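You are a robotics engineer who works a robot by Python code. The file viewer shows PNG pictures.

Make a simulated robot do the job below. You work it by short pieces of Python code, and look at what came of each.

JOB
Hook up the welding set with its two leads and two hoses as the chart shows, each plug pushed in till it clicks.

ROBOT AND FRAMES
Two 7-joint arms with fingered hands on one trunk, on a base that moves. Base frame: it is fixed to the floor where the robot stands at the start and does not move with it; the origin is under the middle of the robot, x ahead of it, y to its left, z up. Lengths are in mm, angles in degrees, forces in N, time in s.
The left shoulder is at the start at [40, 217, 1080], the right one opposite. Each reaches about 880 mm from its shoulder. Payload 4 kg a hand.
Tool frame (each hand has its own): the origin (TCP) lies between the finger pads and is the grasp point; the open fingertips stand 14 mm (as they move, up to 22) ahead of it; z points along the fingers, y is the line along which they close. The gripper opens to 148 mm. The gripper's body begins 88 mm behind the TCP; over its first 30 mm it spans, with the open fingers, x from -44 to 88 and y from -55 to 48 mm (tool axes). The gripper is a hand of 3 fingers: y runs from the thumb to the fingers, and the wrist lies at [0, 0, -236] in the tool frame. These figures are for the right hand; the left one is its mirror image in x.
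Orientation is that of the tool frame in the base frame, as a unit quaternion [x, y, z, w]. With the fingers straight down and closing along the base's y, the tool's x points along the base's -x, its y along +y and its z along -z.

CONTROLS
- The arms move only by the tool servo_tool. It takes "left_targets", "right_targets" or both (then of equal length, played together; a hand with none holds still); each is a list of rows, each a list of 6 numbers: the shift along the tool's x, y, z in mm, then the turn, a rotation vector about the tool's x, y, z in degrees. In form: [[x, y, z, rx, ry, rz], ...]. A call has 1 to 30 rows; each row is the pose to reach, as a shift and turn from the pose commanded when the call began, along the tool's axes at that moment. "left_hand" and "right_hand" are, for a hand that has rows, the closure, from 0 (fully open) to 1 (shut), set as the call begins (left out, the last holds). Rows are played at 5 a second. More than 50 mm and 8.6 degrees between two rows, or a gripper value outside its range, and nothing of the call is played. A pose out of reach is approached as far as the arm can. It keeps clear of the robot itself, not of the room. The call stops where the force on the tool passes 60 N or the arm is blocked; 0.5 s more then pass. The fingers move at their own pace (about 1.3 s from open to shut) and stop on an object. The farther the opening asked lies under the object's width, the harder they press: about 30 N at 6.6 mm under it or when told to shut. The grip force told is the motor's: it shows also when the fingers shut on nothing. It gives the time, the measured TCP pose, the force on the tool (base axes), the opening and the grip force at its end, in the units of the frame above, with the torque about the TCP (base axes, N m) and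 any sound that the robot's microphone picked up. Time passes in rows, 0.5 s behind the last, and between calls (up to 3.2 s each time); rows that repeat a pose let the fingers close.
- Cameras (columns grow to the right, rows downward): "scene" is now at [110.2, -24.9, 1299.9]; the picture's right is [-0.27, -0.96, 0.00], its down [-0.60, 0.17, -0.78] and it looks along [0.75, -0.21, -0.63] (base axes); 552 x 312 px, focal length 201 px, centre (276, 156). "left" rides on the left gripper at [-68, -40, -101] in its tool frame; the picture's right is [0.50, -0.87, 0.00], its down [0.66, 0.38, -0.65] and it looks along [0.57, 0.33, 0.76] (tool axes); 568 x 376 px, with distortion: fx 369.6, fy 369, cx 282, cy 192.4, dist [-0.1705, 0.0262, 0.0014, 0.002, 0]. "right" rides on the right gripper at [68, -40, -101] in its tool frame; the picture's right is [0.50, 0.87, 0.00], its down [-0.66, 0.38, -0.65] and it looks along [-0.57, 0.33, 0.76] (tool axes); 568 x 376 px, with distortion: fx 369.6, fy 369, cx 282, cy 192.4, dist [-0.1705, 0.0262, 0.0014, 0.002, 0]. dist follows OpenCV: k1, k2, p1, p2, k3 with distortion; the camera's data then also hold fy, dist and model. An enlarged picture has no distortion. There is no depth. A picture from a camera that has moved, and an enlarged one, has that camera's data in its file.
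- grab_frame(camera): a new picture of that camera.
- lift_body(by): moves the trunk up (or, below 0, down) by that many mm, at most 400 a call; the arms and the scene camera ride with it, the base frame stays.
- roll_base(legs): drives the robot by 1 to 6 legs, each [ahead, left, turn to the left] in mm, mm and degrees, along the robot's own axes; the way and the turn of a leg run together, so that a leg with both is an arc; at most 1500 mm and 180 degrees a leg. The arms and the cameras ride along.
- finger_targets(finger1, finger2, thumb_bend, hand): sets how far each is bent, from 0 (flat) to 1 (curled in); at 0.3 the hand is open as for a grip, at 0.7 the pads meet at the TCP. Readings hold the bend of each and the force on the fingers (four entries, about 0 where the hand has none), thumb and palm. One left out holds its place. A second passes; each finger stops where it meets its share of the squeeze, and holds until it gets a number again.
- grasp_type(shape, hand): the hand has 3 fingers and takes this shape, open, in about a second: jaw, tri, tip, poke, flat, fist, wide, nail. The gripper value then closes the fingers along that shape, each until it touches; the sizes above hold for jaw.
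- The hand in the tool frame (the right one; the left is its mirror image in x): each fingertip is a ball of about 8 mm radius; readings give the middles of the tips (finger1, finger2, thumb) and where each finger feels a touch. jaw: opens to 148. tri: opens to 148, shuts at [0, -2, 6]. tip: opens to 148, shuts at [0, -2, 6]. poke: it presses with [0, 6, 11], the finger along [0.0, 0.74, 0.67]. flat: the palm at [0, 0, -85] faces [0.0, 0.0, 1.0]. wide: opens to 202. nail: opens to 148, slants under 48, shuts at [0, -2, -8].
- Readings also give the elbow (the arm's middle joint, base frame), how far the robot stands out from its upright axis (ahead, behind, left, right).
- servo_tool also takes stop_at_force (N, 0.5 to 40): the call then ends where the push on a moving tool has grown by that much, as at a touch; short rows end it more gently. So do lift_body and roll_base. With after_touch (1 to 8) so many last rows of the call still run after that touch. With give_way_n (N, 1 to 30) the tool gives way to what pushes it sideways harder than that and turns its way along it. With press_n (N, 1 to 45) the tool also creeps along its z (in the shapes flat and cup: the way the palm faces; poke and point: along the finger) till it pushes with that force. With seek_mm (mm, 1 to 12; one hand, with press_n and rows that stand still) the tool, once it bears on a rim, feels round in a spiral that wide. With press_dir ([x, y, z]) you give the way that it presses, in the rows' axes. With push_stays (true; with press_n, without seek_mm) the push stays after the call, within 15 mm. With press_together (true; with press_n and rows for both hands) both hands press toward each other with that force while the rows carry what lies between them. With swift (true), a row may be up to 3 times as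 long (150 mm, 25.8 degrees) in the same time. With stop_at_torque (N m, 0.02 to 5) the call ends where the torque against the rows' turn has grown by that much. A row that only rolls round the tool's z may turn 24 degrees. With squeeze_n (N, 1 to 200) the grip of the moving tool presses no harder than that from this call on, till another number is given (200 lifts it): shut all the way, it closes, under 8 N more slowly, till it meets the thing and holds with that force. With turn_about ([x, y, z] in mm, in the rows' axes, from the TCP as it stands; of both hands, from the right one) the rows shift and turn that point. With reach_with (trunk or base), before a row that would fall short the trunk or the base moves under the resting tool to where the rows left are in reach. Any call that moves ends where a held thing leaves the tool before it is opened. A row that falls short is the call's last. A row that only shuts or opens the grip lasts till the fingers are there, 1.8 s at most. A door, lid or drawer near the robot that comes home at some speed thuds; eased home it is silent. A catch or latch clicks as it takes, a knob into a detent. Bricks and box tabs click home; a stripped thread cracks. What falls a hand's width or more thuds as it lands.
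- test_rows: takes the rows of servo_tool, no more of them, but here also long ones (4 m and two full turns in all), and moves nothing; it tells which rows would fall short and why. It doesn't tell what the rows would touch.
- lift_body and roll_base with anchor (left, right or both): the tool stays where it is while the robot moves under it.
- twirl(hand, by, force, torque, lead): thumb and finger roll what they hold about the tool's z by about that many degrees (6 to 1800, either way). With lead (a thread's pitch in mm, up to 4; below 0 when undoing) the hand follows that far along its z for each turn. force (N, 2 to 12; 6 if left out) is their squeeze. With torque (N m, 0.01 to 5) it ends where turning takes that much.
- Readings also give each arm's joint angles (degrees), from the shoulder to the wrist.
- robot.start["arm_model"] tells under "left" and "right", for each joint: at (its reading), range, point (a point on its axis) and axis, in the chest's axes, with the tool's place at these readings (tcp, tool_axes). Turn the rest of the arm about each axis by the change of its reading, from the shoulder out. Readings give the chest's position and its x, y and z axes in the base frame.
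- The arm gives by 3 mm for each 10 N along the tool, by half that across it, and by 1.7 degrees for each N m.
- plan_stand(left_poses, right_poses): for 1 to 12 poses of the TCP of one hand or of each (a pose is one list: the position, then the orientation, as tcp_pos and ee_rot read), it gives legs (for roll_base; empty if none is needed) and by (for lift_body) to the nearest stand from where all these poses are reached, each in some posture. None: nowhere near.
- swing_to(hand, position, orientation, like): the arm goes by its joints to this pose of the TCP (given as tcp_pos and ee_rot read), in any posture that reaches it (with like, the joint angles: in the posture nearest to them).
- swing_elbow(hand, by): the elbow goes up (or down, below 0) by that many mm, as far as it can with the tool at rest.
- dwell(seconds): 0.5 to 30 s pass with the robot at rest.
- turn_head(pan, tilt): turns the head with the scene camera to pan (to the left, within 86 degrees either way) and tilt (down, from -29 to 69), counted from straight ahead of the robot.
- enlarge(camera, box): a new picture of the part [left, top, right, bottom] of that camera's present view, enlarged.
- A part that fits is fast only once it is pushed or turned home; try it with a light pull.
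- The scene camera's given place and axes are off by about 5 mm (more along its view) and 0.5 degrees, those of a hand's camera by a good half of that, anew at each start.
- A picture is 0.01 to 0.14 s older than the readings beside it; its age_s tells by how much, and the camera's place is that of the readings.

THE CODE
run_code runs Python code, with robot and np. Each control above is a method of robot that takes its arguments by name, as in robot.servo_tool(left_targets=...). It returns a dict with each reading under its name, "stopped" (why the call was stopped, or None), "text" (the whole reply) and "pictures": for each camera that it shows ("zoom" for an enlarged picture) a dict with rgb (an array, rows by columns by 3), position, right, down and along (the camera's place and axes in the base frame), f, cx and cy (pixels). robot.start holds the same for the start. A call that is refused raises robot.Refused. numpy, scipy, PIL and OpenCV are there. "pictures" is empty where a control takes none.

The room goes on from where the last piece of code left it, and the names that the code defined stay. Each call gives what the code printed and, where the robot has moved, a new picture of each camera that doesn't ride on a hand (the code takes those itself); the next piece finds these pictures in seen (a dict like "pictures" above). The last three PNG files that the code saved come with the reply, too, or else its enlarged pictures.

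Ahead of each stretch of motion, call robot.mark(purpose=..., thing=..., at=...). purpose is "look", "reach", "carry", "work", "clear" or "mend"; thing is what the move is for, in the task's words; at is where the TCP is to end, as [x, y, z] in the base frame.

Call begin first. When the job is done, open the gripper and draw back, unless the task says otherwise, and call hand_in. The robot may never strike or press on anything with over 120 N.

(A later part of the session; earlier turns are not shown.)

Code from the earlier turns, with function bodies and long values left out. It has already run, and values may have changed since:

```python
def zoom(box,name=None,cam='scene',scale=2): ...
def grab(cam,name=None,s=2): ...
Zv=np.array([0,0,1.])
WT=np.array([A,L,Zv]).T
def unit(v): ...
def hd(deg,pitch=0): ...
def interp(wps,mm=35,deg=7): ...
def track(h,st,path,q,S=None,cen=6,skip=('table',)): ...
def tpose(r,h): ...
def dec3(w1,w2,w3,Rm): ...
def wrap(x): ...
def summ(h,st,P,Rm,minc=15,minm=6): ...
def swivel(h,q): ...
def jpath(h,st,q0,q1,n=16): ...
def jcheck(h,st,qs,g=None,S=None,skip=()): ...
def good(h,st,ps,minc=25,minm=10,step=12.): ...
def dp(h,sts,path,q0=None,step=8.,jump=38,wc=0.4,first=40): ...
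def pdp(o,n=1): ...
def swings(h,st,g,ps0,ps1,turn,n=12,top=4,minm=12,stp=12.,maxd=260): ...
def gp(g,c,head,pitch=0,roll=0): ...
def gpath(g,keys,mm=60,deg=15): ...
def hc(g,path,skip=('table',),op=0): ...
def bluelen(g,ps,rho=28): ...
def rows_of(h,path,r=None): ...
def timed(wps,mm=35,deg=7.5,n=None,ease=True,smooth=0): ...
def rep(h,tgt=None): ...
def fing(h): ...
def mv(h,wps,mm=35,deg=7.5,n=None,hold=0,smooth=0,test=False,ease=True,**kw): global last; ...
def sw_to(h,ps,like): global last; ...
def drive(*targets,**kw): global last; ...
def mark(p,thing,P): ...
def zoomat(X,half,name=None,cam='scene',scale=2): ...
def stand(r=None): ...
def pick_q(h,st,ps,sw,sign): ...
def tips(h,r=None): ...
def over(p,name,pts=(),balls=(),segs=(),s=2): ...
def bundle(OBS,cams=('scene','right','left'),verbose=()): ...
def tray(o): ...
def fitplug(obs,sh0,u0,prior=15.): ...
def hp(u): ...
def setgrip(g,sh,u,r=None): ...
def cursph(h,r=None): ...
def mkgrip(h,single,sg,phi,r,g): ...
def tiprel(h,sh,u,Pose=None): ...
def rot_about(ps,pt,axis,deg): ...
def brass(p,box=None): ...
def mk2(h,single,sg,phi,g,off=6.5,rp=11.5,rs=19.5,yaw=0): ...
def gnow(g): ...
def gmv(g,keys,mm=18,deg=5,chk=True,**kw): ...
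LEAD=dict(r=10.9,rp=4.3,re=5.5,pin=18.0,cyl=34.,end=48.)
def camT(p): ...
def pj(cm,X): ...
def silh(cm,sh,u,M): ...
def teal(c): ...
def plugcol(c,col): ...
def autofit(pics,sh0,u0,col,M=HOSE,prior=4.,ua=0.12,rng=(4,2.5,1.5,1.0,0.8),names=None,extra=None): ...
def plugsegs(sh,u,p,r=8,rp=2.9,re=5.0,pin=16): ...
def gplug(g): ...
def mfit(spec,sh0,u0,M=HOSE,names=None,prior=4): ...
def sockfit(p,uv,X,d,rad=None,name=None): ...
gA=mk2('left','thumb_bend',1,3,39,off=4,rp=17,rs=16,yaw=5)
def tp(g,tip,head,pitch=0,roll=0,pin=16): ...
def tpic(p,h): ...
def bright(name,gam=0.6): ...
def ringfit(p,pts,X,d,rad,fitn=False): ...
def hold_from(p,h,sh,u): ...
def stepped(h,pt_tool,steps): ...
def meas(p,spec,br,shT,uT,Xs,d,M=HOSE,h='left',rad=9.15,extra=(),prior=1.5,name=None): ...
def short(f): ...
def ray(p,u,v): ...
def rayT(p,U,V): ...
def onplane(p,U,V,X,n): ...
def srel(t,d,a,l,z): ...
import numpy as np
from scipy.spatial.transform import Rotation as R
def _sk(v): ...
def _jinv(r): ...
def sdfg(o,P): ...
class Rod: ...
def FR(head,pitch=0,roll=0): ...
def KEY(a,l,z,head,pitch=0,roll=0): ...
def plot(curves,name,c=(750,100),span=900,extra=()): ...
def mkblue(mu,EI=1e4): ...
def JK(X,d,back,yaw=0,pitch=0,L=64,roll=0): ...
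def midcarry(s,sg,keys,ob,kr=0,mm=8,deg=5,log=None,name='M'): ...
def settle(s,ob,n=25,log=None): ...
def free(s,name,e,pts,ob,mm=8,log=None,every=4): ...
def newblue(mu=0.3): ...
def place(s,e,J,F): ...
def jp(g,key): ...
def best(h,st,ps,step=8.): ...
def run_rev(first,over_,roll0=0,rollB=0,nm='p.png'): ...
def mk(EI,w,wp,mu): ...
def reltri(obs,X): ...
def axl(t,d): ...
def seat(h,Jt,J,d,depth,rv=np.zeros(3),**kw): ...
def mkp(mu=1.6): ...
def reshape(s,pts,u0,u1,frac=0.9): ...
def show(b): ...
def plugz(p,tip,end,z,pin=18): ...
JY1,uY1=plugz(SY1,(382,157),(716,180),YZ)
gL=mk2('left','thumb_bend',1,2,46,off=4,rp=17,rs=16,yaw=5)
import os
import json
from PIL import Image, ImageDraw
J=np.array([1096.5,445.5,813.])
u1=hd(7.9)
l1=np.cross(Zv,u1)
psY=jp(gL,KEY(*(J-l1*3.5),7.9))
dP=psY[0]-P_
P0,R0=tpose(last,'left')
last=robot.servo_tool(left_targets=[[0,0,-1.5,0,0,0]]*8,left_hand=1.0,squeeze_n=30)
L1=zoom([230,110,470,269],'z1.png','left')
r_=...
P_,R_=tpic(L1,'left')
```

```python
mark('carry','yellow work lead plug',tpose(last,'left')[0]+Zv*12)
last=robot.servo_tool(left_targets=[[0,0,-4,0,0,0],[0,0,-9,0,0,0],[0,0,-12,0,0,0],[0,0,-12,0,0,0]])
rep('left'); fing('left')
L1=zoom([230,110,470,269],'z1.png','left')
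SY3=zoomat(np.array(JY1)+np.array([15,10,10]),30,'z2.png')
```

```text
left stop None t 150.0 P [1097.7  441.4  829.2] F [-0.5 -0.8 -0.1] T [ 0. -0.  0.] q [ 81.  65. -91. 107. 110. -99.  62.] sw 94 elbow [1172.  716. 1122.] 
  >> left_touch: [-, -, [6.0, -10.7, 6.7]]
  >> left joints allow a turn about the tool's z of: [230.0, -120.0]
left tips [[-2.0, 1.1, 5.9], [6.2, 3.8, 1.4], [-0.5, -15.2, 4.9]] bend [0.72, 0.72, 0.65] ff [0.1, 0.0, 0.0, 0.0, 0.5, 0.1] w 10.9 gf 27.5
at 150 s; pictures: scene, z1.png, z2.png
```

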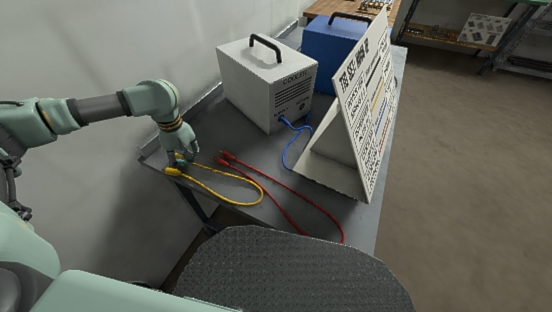

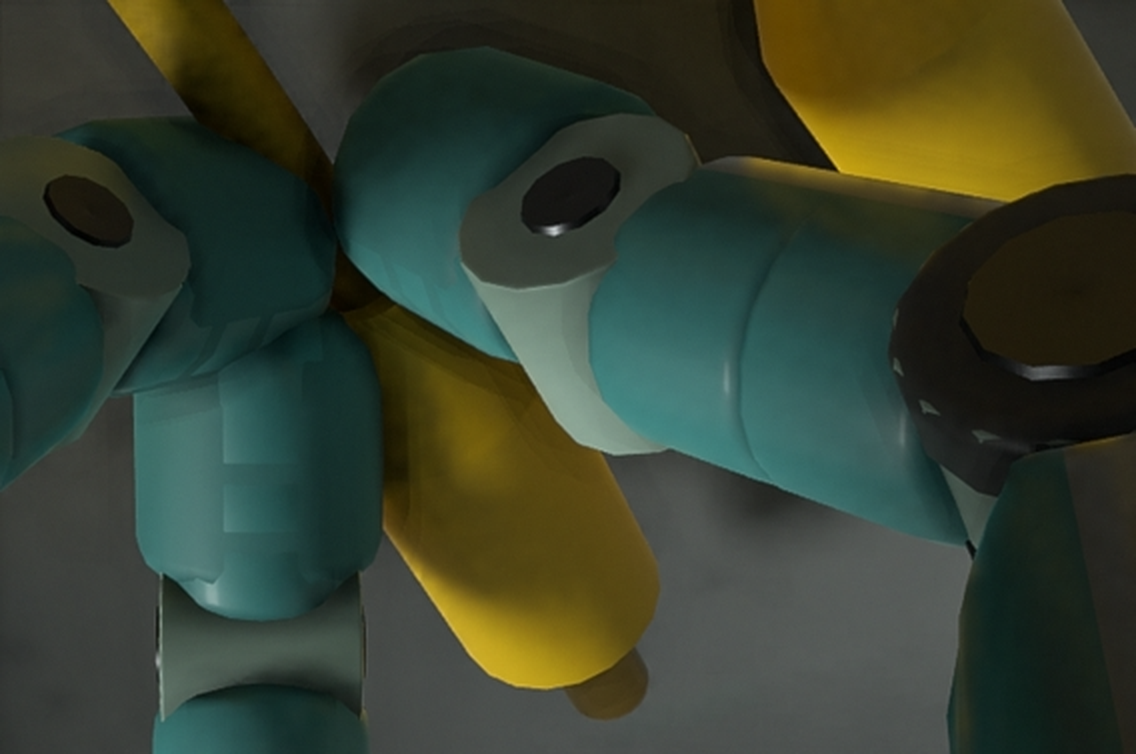

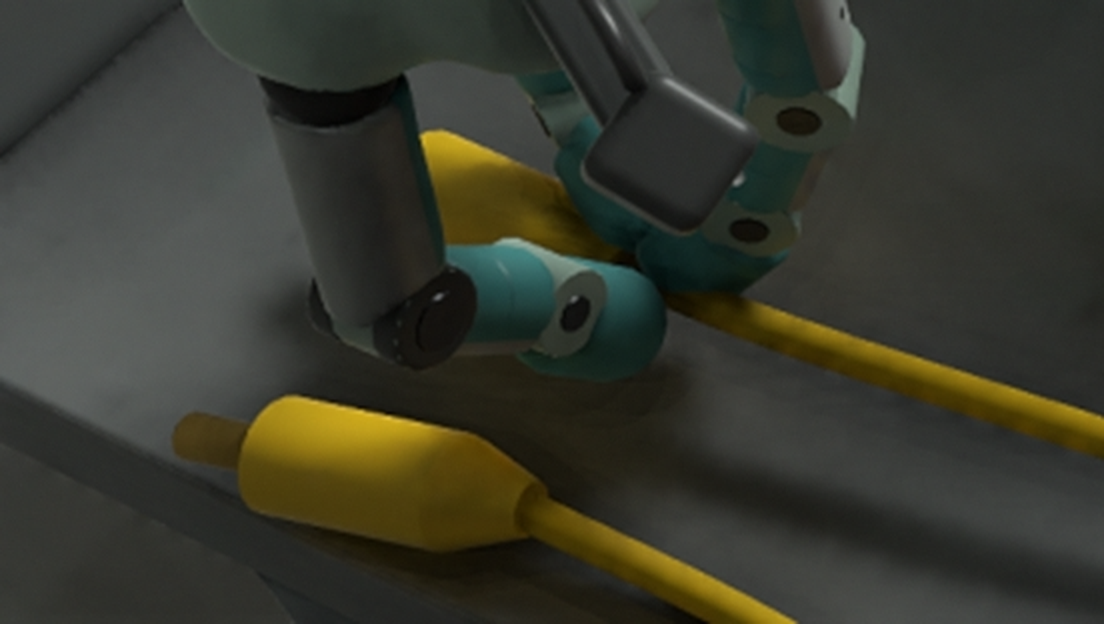

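```python
mark('mend','yellow work lead plug',tpose(last,'left')[0]+np.array([18,-10,-12]))
last=robot.servo_tool(left_targets=[[0,3,4,0,0,0],[0,6,9,0,0,0],[0,8,12,0,0,0]])
last=robot.servo_tool(left_targets=[[0,0,0,0,0,0],[0,0,0,0,0,0],[3,1,-1,0,0,0],[11,2,-1.5,0,0,0],[18,2.5,-1.5,0,0,0],[18,2.5,-1.5,0,0,0]],left_hand=0.70)
rep('left'); fing('left')
L1=zoom([230,110,470,269],'z1.png','left')
SY3=zoomat(np.array(JY1)+np.array([15,10,10]),30,'z2.png')
```

```text
left stop None t 153.1 P [1116.7  432.2  818.7] F [0.6 0.  0.1] T [ 0.  -0.  -0.1] q [ 79.  64. -90. 102. 110. -98.  58.] sw 94 elbow [1167.  708. 1116.] 
  >> left joints allow a turn about the tool's z of: [230.0, -120.0]
left tips [[-26.1, 15.4, 5.3], [25.9, 15.5, 5.4], [-0.7, -29.2, 5.9]] bend [0.58, 0.58, 0.58] ff [0.0, 0.0, 0.0, 0.0, 0.0, 0.0] w 45.5 gf 0.0
at 153 s; pictures: scene, z1.png, z2.png
```

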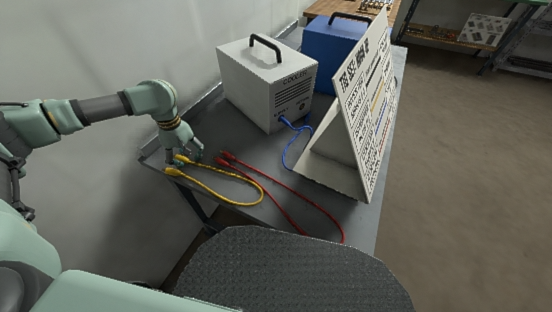

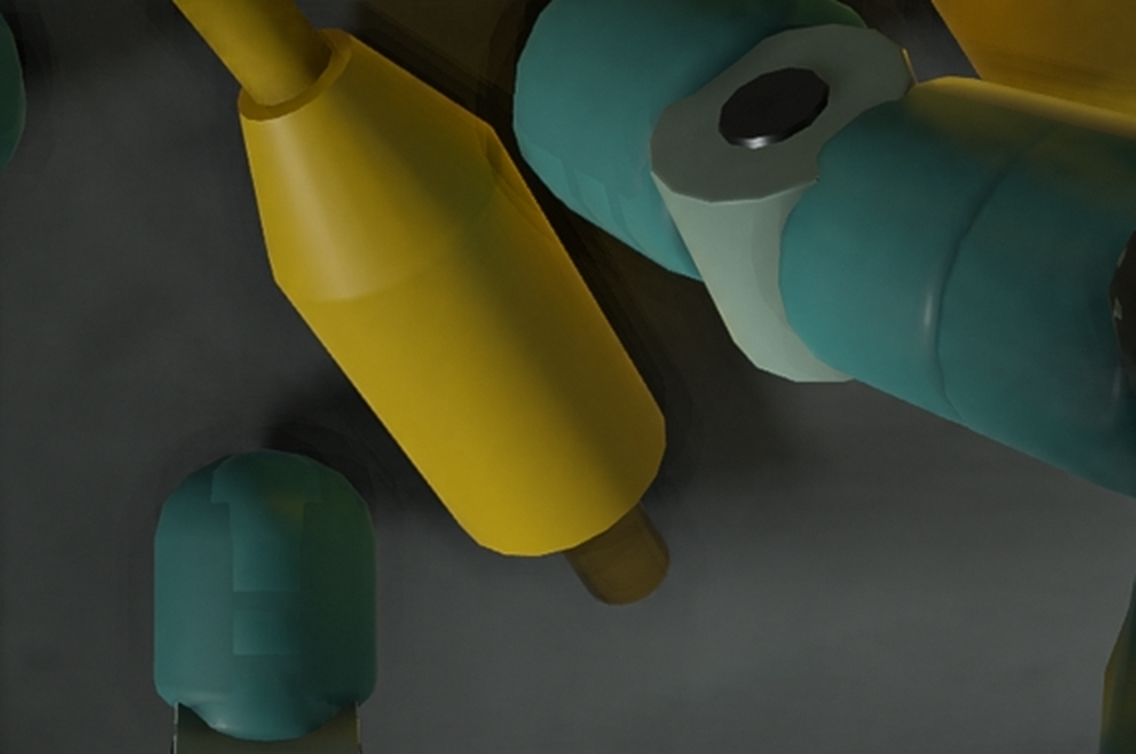

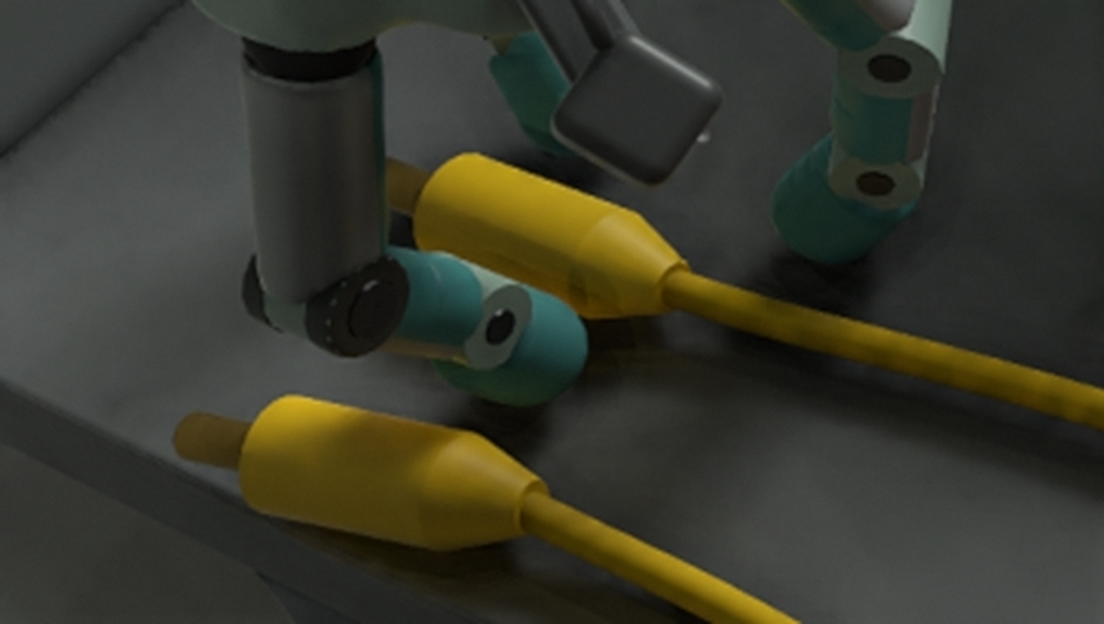

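```python
P_,R_=tpic(L1,'left')
r_=mfit([(L1,dict(rear=[(240,100),(262,120),(300,105),(338,72),(348,42)],ring=[(275,280),(310,300),(350,297),(490,128)],sh=[(482,545),(520,555),(565,548),(620,522),(657,478),(665,430)],side=[(330,352),(390,428),(450,505),(540,207),(600,310),(650,398)],pin=[(567,553),(592,588),(640,505),(663,542)],tiprim=[(620,603),(655,590)]))],P_+R_@np.array([36,-7,8.]),R_@np.array([1,0,0.]),M=dict(LEAD,r=10.5,re=5.0,rp=4.0),names=['z1.png'])
print(P_, R_.T@(r_[0]-P_), (R_.T@r_[1]).round(3).tolist(), R_.T@(r_[0]-48*r_[1]-P_))
print(tips('left'))
```

```text
fit res [0.2, 0.0, 0.1, 0.1, 0.2, 0.1, 0.0, 0.0, 0.0, 0.0, 0.0, 0.1, 0.2, 0.2, 0.1, 0.0, 0.1, 0.2, 0.1, 0.1, 0.3, 0.1, 0.1, 0.2, 0.1, 0.1, 0.1] sd [0.8 0.2 0.7 0.  0. ]
sh [1152.3  442.5  811.2] (4.5, 1.4) moved [ 0.8  3.1 -2.1]
[1115.6  430.6  820.1] [ 36.9 -10.1  10.2] [1.0, -0.03, 0.01] [-11.1  -8.7   9.7]
[array([1091.6,  415.6,  812.5]), array([1143.5,  418. ,  814.2]), array([1114.8,  461.4,  812.7])]
at 153 s; pictures: z1.png
```

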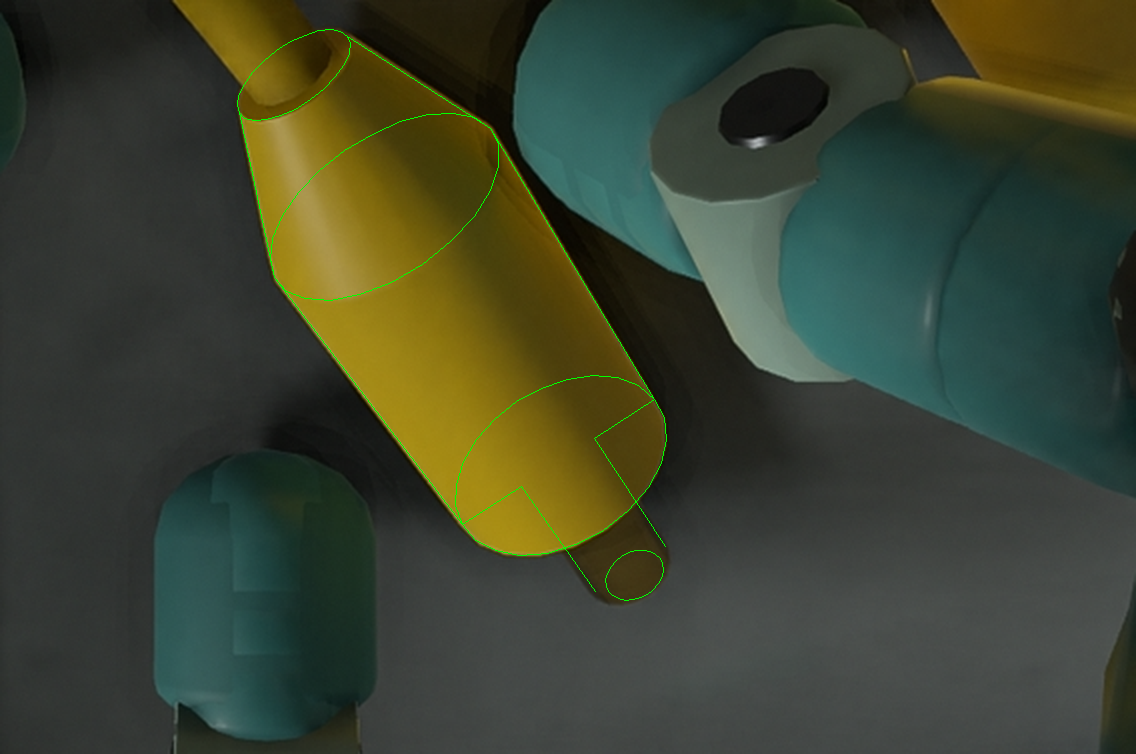

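```python
LEAD.update(r=10.5,re=5.0,rp=4.15)
last=robot.servo_tool(left_targets=[[0,0,2.8,0,0,0]]*9,left_hand=1.0,squeeze_n=30)
rep('left'); fing('left')
L1=zoom([230,110,470,269],'z1.png','left')
SY3=zoomat(np.array(JY1)+np.array([15,10,10]),30,'z2.png')
```

```text
left stop None t 155.3 P [1115.1  432.5  815.3] F [ 0.7 -0.3 -0.8] T [-0. -0. -0.] q [ 79.  64. -90. 102. 109. -97.  57.] sw 95 elbow [1167.  710. 1115.] 
  >> left_mean force: [0.03, 0.17, -0.02]
  >> left_touch: [[1.1, 1.2, 0.8], -, [1.8, -14.8, 3.4]]
  >> right_mean force: [-0.07, -0.04, 0.23]
  >> left joints allow a turn about the tool's z of: [230.0, -120.0]
left tips [[-1.8, 2.7, 2.1], [7.9, 7.4, 0.6], [0.1, -19.4, 3.8]] bend [0.73, 0.71, 0.63] ff [18.2, 0.0, 0.0, 0.0, 14.7, 0.0] w 22.3 gf 20.9
at 155 s; pictures: scene, z1.png, z2.png
```

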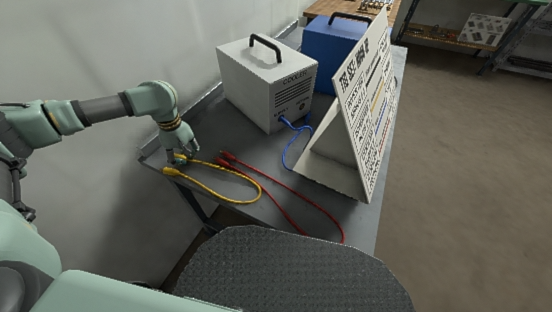

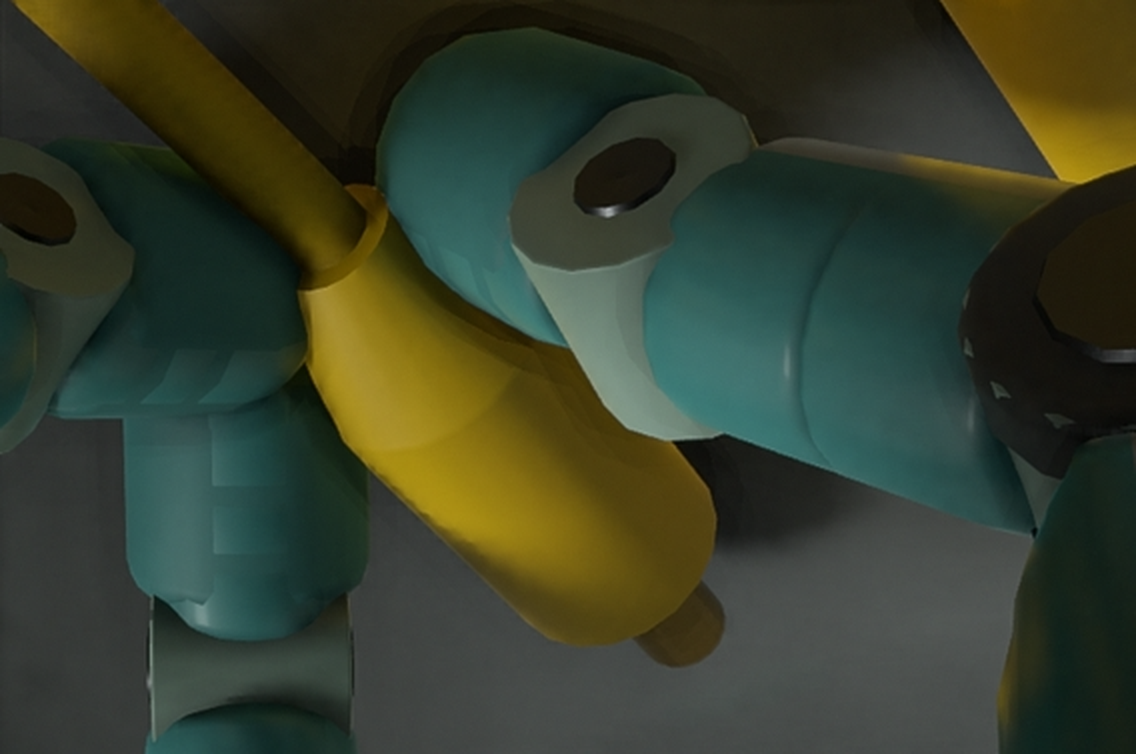

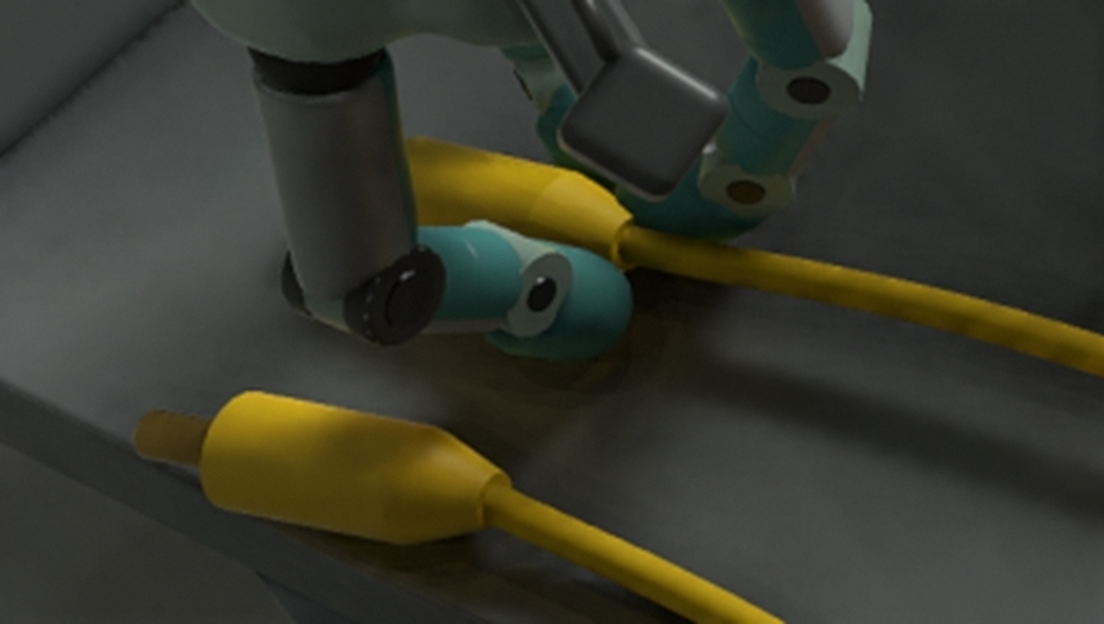

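```python
P_,R_=tpic(L1,'left')
r_=mfit([(L1,dict(rear=[(298,280),(320,288),(355,266),(380,232),(386,200),(360,184)],ring=[(345,440),(380,451),(430,442),(480,410)],sh=[(550,637),(590,645),(635,634),(685,600),(712,555),(712,500)],side=[(400,495),(460,553),(520,610),(680,450),(700,478)],pin=[(637,637),(657,657),(703,582),(720,607)],tiprim=[(682,667),(715,648)]))],P_+R_@np.array([46,-10,6.]),R_@np.array([1,0,0.]),M=LEAD,names=['z1.png'])
shT=R_.T@(r_[0]-P_); uT=R_.T@r_[1]; print(shT,uT.round(3).tolist(),shT-48*uT)
st=stand(); q=np.array(last['left_joint angles']); P0,R0=tpose(last,'left')
def rotW(Rm,yaw=0,pitch=0,head=None):
    "turn a tool orientation: yaw about z, then pitch the plug's nose up"
    R1=R.from_euler('z',yaw,degrees=True).as_matrix()@Rm; x=R1[:,0]; ax=unit(np.cross(x,Zv)); return R.from_rotvec(ax*np.radians(pitch)).as_matrix()@R1
for yaw,pitch,T in [(-30,45,(950,420,1250)),(-45,45,(930,400,1250)),(-45,55,(930,400,1250)),(-60,50,(930,380,1250))]:
    path=interp([(P0,R0),(P0+np.array([-25,-15,90]),rotW(R0,yaw*.15,pitch*.3)),(np.array(T,float),rotW(R0,yaw,pitch))],30,6)
    o=track('left',st,path,q,S=cursph('left')); print(yaw,pitch,{k:v for k,v in o.items() if k!='q'},o['q'][-1].round(0),round(swivel('left',o['q'][-1])))
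```

```text
fit res [0.5, 0.1, 0.0, 0.2, 0.0, 0.1, 0.1, 0.2, 0.2, 0.0, 0.0, 0.0, 0.1, 0.0, 0.0, 0.1, 0.0, 0.0, 0.2, 0.0, 0.2, 0.0, 0.1, 0.2, 0.2, 0.2, 0.1] sd [1.  0.2 0.8 0.  0. ]
sh [1161.9  442.3  811.7] (8.2, -3.9) moved [ 0.2  1.  -1.1]
[ 46.2 -11.    7.1] [0.99, -0.093, 0.103] [-1.3 -6.5  2.1]
-30 45 {'err': 0.0, 'arm': (56.0, 'wall', 6, 0), 'hand': (98.2, 'splash', 11, 0), 'marg': 16} [ 151.   26. -115.  117.  148. -128.   77.] 129
-45 45 {'err': 0.0, 'arm': (55.8, 'wall', 6, 0), 'hand': (98.4, 'splash', 11, 0), 'marg': 18} [ 146.   30. -105.  120.  140. -126.   66.] 120
-45 55 {'err': 0.0, 'arm': (56.2, 'wall', 6, 0), 'hand': (99.0, 'splash', 11, 0), 'marg': 14} [ 148.   28. -109.  127.  134. -127.   74.] 126
-60 50 {'err': 0.0, 'arm': (55.9, 'wall', 6, 0), 'hand': (98.9, 'splash', 11, 0), 'marg': 14} [ 139.   37.  -96.  126.  128. -124.   54.] 107
at 155 s; pictures: z1.png
```

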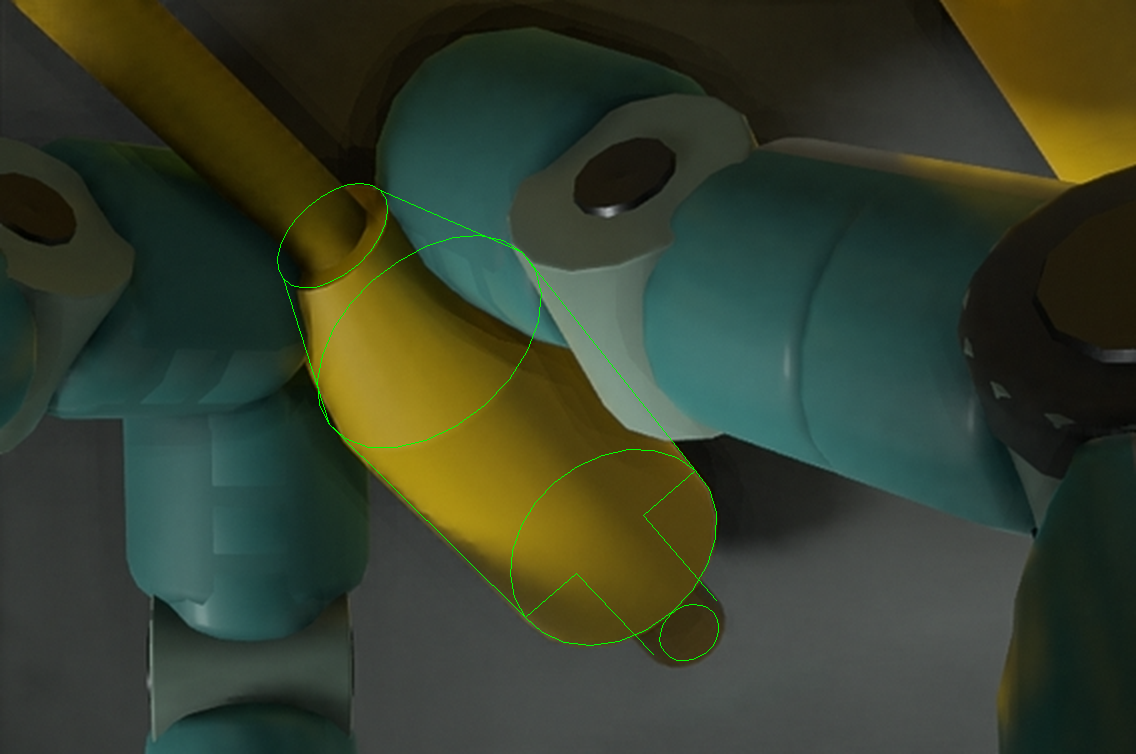

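```python
mark('carry','yellow work lead',(1000,410,1080))
w1=(P0+np.array([-5,-3,25]),rotW(R0,0,3)); w2=(np.array([1060,415,980.]),rotW(R0,-12,25))
mv('left',[w1,w2],mm=22,deg=5,smooth=6)
fing('left')
L1=zoom([230,110,470,269],'z1.png','left')
SY3=zoomat((1000,440,880),90,'z2.png')
```

```text
left stop None t 157.9 P [1062.   412.7  981. ] F [-1.   0.1 -1.1] T [ 0. -0.  0.] q [ 109.   50. -105.  120.  126. -130.   90.] sw 99 elbow [1133.  636. 1227.] err [ 2.  -2.3  1. ] 0.37
  >> left_touch: [-, -, [2.6, -14.6, 4.1]]
  >> left joints allow a turn about the tool's z of: [270.0, -100.0]
left tips [[-0.4, 3.1, 1.1], [7.5, 5.8, 0.8], [0.6, -17.9, 2.9]] bend [0.73, 0.71, 0.63] ff [0.0, 0.0, 0.0, 0.0, 21.9, 0.1] w 19.9 gf 30.2
at 158 s; pictures: scene, z1.png, z2.png
```

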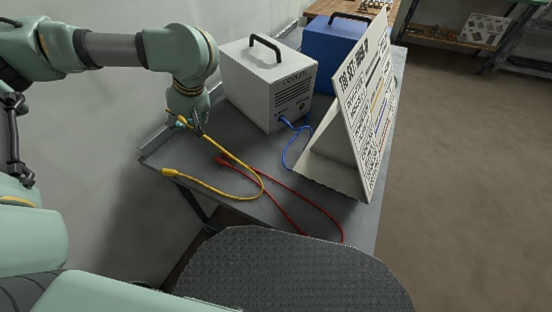

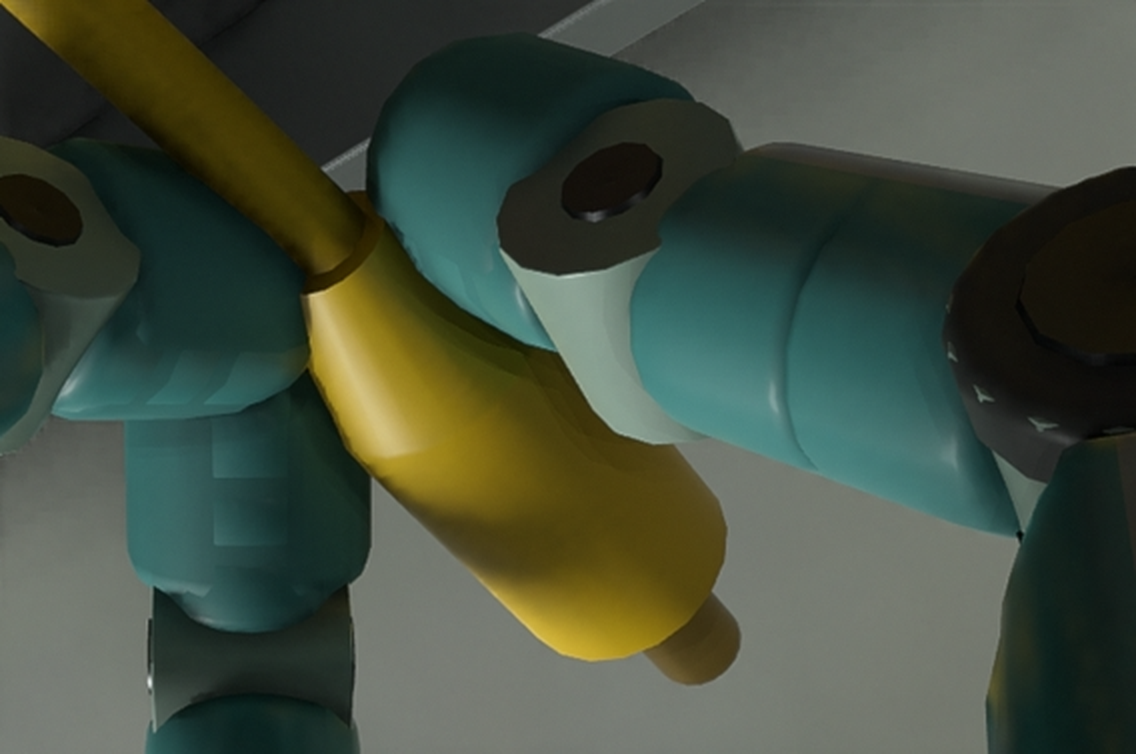

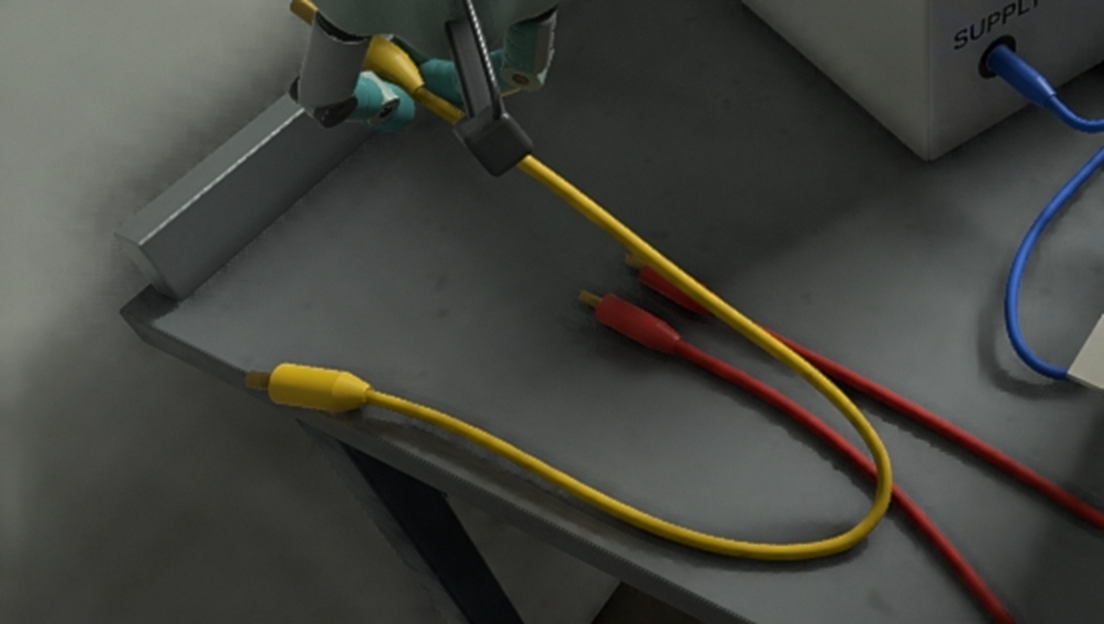

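```python
mark('carry','yellow work lead',(1020,370,1270))
st=stand(); q=np.array(last['left_joint angles'])
w3=(np.array([1020,370,1100.]),rotW(R0,-20,55))
o=track('left',st,interp([tpose(last,'left'),w3],30,6),q,S=cursph('left')); print({k:v for k,v in o.items() if k!='q'},o['q'][-1].round(0))
if o['err']<1 and o['marg']>8:
    mv('left',[w3],mm=22,deg=5)
    last=robot.lift_body(by=165)
    rep('left'); fing('left')
    L1=zoom([230,110,470,269],'z1.png','left')
    SY3=grab('scene','s.png')
```

```text
{'err': 0.0, 'arm': (72.8, 'board', 12, 5), 'hand': (72.7, 'board', 31, 5), 'marg': 21} [ 129.   25. -126.  121.  127. -132.  101.]
left stop None t 160.8 P [1020.   371.4 1101.4] F [ 0.2  0.2 -1.2] T [ 0. -0. -0.] q [ 128.   27. -122.  122.  132. -141.  106.] sw 123 elbow [1023.  579. 1354.] err [-0.   1.4  1.4] 0.11
  >> left_touch: [-, -, [2.5, -15.7, 4.4]]
  >> left joints allow a turn about the tool's z of: [290.0, -80.0]
left stop None t 163.5 P [1019.4  370.8 1266.1] F [-0.1  0.6 -0.9] T [ 0. -0. -0.] q [ 129.   26. -122.  123.  134. -142.  108.] sw 124 elbow [1023.  576. 1517.] 
  >> left_touch: [-, -, [2.0, -15.0, 4.4]]
left tips [[-1.9, 3.5, 1.7], [7.2, 6.5, 1.7], [0.6, -17.9, 2.9]] bend [0.73, 0.71, 0.63] ff [0.0, 0.0, 0.1, 0.1, 22.4, 0.1] w 19.9 gf 30.1
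at 164 s; pictures: scene, z1.png, s.png
```

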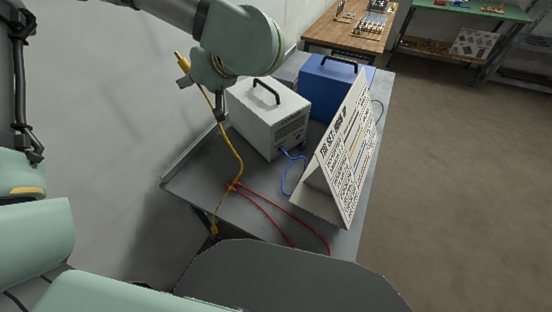

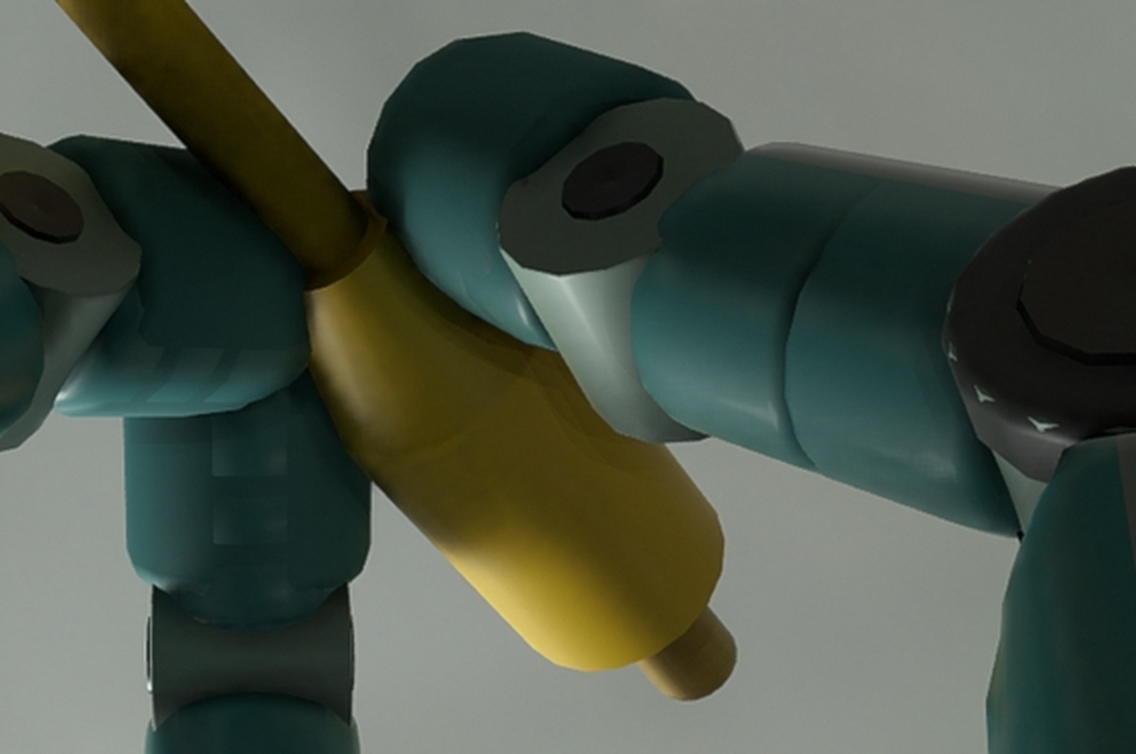

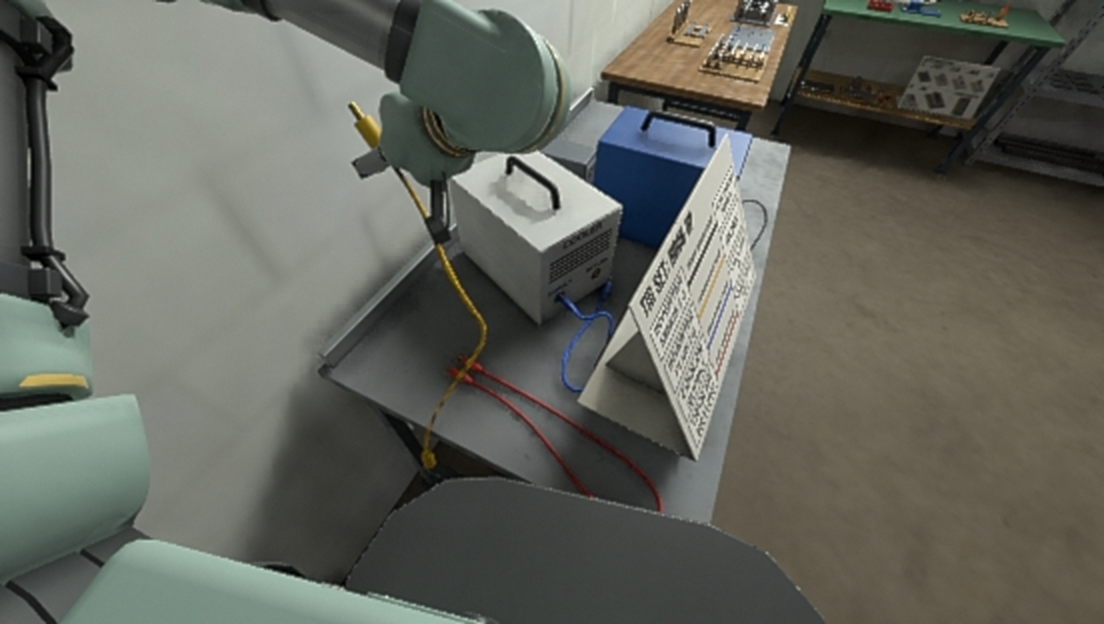

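```python
SW1=zoom([255,55,325,95],'z1.png'); 
SY4=zoom([170,165,290,245],'z2.png')
print(WT.T@SW1['position'])
```

```text
[ 672.5  681.1 1521.4]
at 165 s; pictures: z1.png, z2.png
```

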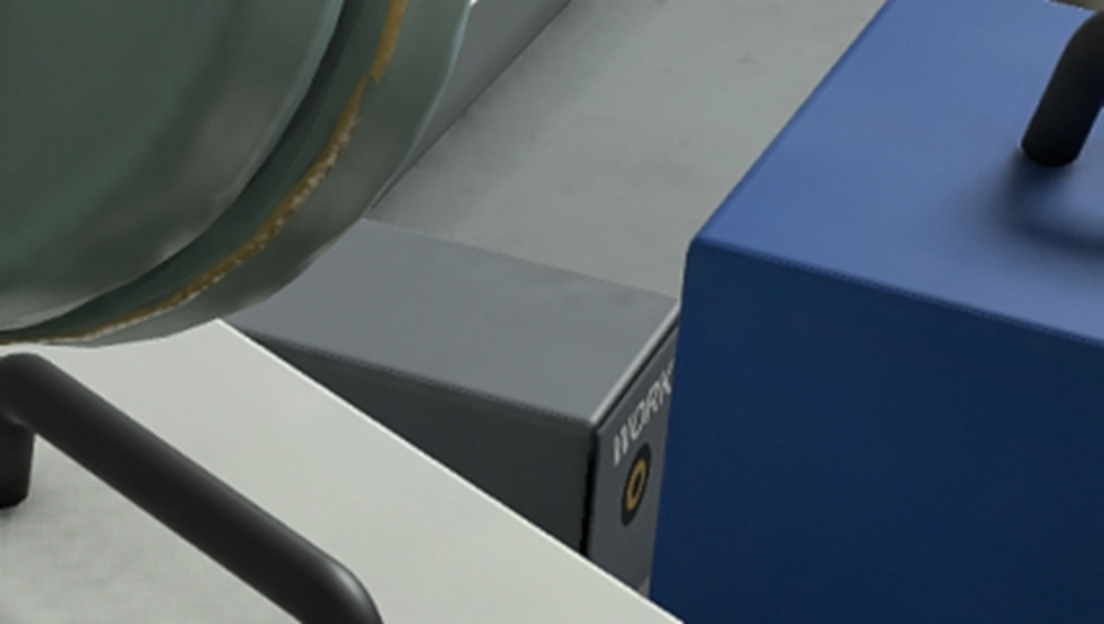

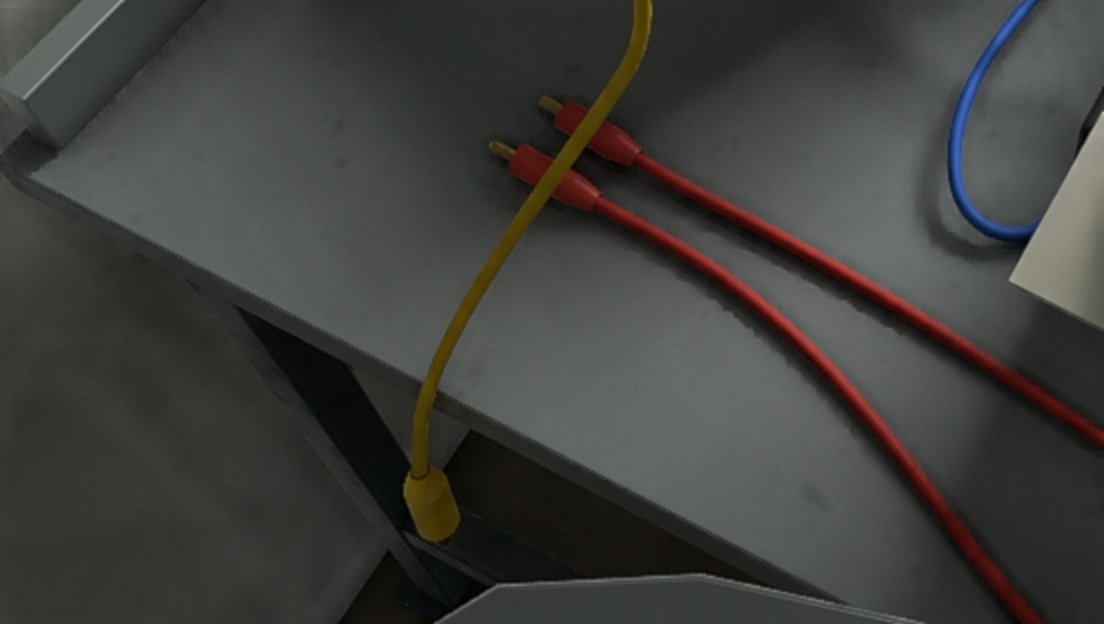

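```python
def onzT(p,U,V,z):
    o,dv=rayT(p,U,V); return o+dv*(z-o[2])/dv[2]
print(rayT(SW1,636,485))
for z in (850,859,870): print('sock',z,onzT(SW1,636,485,z))
for z in (900,911,920):
    print('top',z,[onzT(SW1,U,V,z)[:2].round(0).tolist() for U,V in [(595,420),(678,297),(368,218),(255,336)]])
print('inv',[onzT(SW1,U,V,1049)[:2].round(0).tolist() for U,V in [(692,240),(890,0),(1104,340)]])
SW2=zoom([284,72,306,92],'z1.png'); bright('z1.png',0.7)
```

```text
(array([ 674.8,  678. , 1516.4]), array([ 0.3, -0.8, -0.5]))
sock 850 [1026.8 -333.4  850. ]
sock 859 [1022.  -319.7  859. ]
sock 870 [1016.2 -303.   870. ]
top 900 [[1029.0, -289.0], [1034.0, -381.0], [1162.0, -379.0], [1162.0, -283.0]]
top 911 [[1023.0, -272.0], [1028.0, -362.0], [1154.0, -360.0], [1154.0, -266.0]]
top 920 [[1018.0, -258.0], [1023.0, -346.0], [1147.0, -345.0], [1147.0, -252.0]]
inv [[956.0, -156.0], [955.0, -326.0], [832.0, -159.0]]
at 165 s; pictures: z1.png
```

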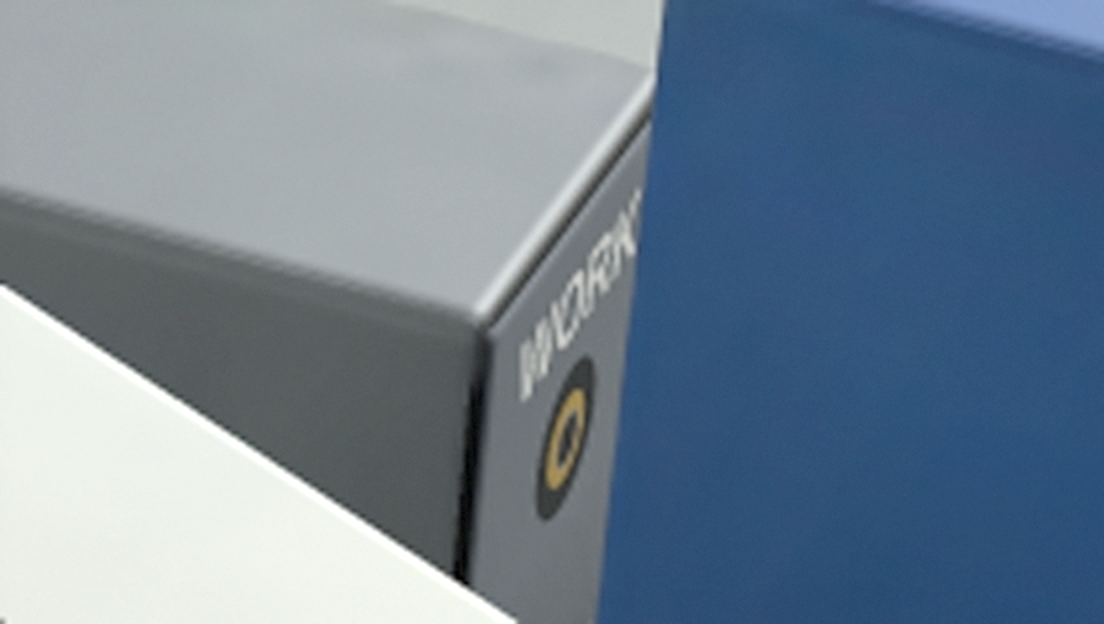

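```python
def loadpic(n):
    f=[x for x in os.listdir('pics') if x.startswith('%03d_'%n) and x.endswith('.json')]; j=json.load(open('pics/'+f[0])); p={k:(np.array(v) if isinstance(v,list) else v) for k,v in j.items()}; p['rgb']=np.array(Image.open('pics/'+f[0][:-5]+'.png')); return p
SR=zoom([280,0,420,100],'z1.png')
for z in (750,800,850,900): print(z,[onzT(SY3,U,V,z)[:2].round(0).tolist() for U,V in [(603,76),(767,106),(790,146)]])
for z in (250,350,450,550,650,750): print('deck',z,[(onzT(SY3,U,V,z)[:2]-np.array(stand()[:2])).round(0).tolist() for U,V in [(350,570),(440,482),(500,478),(720,528),(770,555)]])
Image.open('pics/042_zoom.png').resize((1104,624),Image.LANCZOS).save('a1.png')
```

```text
750 [[1336.0, -1248.0], [610.0, -1293.0], [488.0, -991.0]]
800 [[1293.0, -1122.0], [614.0, -1164.0], [500.0, -882.0]]
850 [[1250.0, -996.0], [618.0, -1036.0], [513.0, -773.0]]
900 [[1206.0, -871.0], [622.0, -907.0], [525.0, -664.0]]
deck 250 [[568.0, 5.0], [488.0, -283.0], [332.0, -372.0], [-297.0, -530.0], [-435.0, -523.0]]
deck 350 [[527.0, -3.0], [453.0, -269.0], [310.0, -351.0], [-270.0, -496.0], [-397.0, -490.0]]
deck 450 [[486.0, -11.0], [418.0, -254.0], [287.0, -329.0], [-243.0, -462.0], [-359.0, -456.0]]
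deck 550 [[445.0, -20.0], [383.0, -240.0], [265.0, -308.0], [-216.0, -428.0], [-321.0, -423.0]]
deck 650 [[403.0, -28.0], [348.0, -225.0], [242.0, -286.0], [-189.0, -394.0], [-283.0, -390.0]]
deck 750 [[362.0, -36.0], [314.0, -211.0], [220.0, -265.0], [-161.0, -360.0], [-244.0, -356.0]]
at 165 s; pictures: z1.png, a1.png
```

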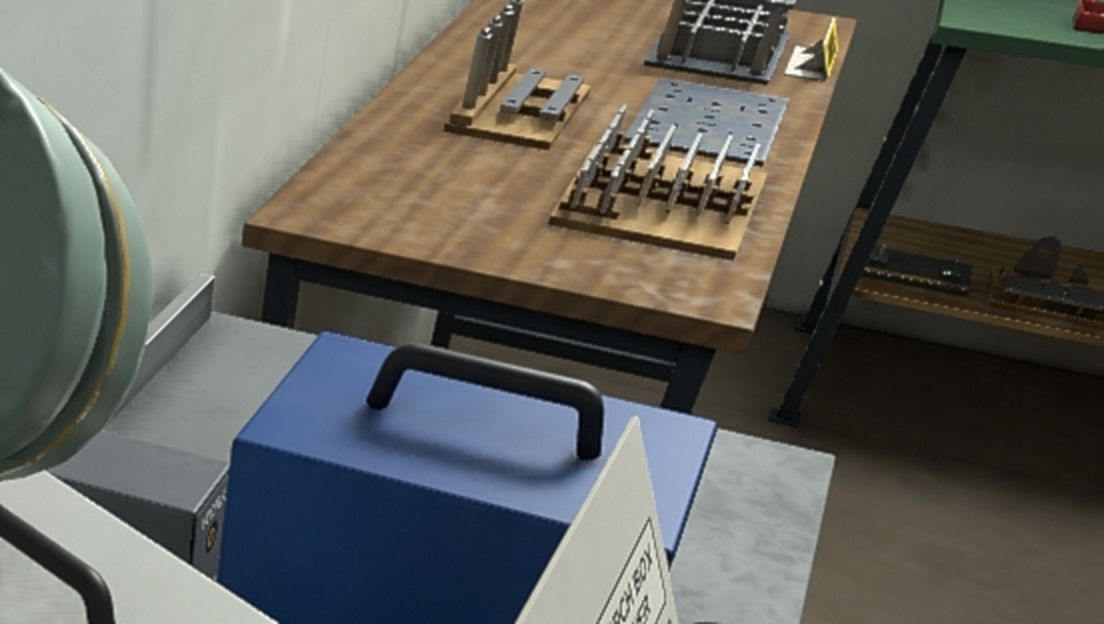

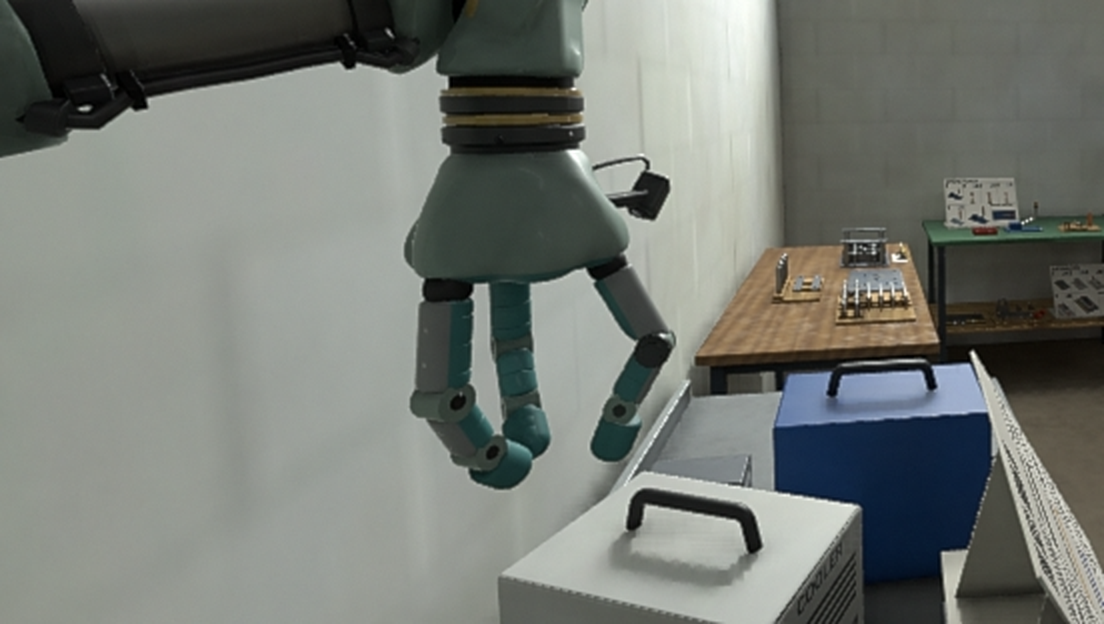

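```python
Image.open('pics/003_left.png').resize((1136,752),Image.LANCZOS).save('a1.png')
RR=grab('right','r.png'); print(WT.T@RR['position'],hp(WT.T@RR['along']))
print(last['stands out'], last['chest position'], last['robot x, y, heading'], last['trunk travel left (down, up)'])
```

```text
[ 379.3  432.5 1570.2] (315.0, -49.1)
[545.0, 275.0, 456.0, 482.0] [845.6, 528.7, 1319.2] [824.9, 557.1, -94.8] [-488.0, 17.0]
at 165 s; pictures: a1.png, r.png
```

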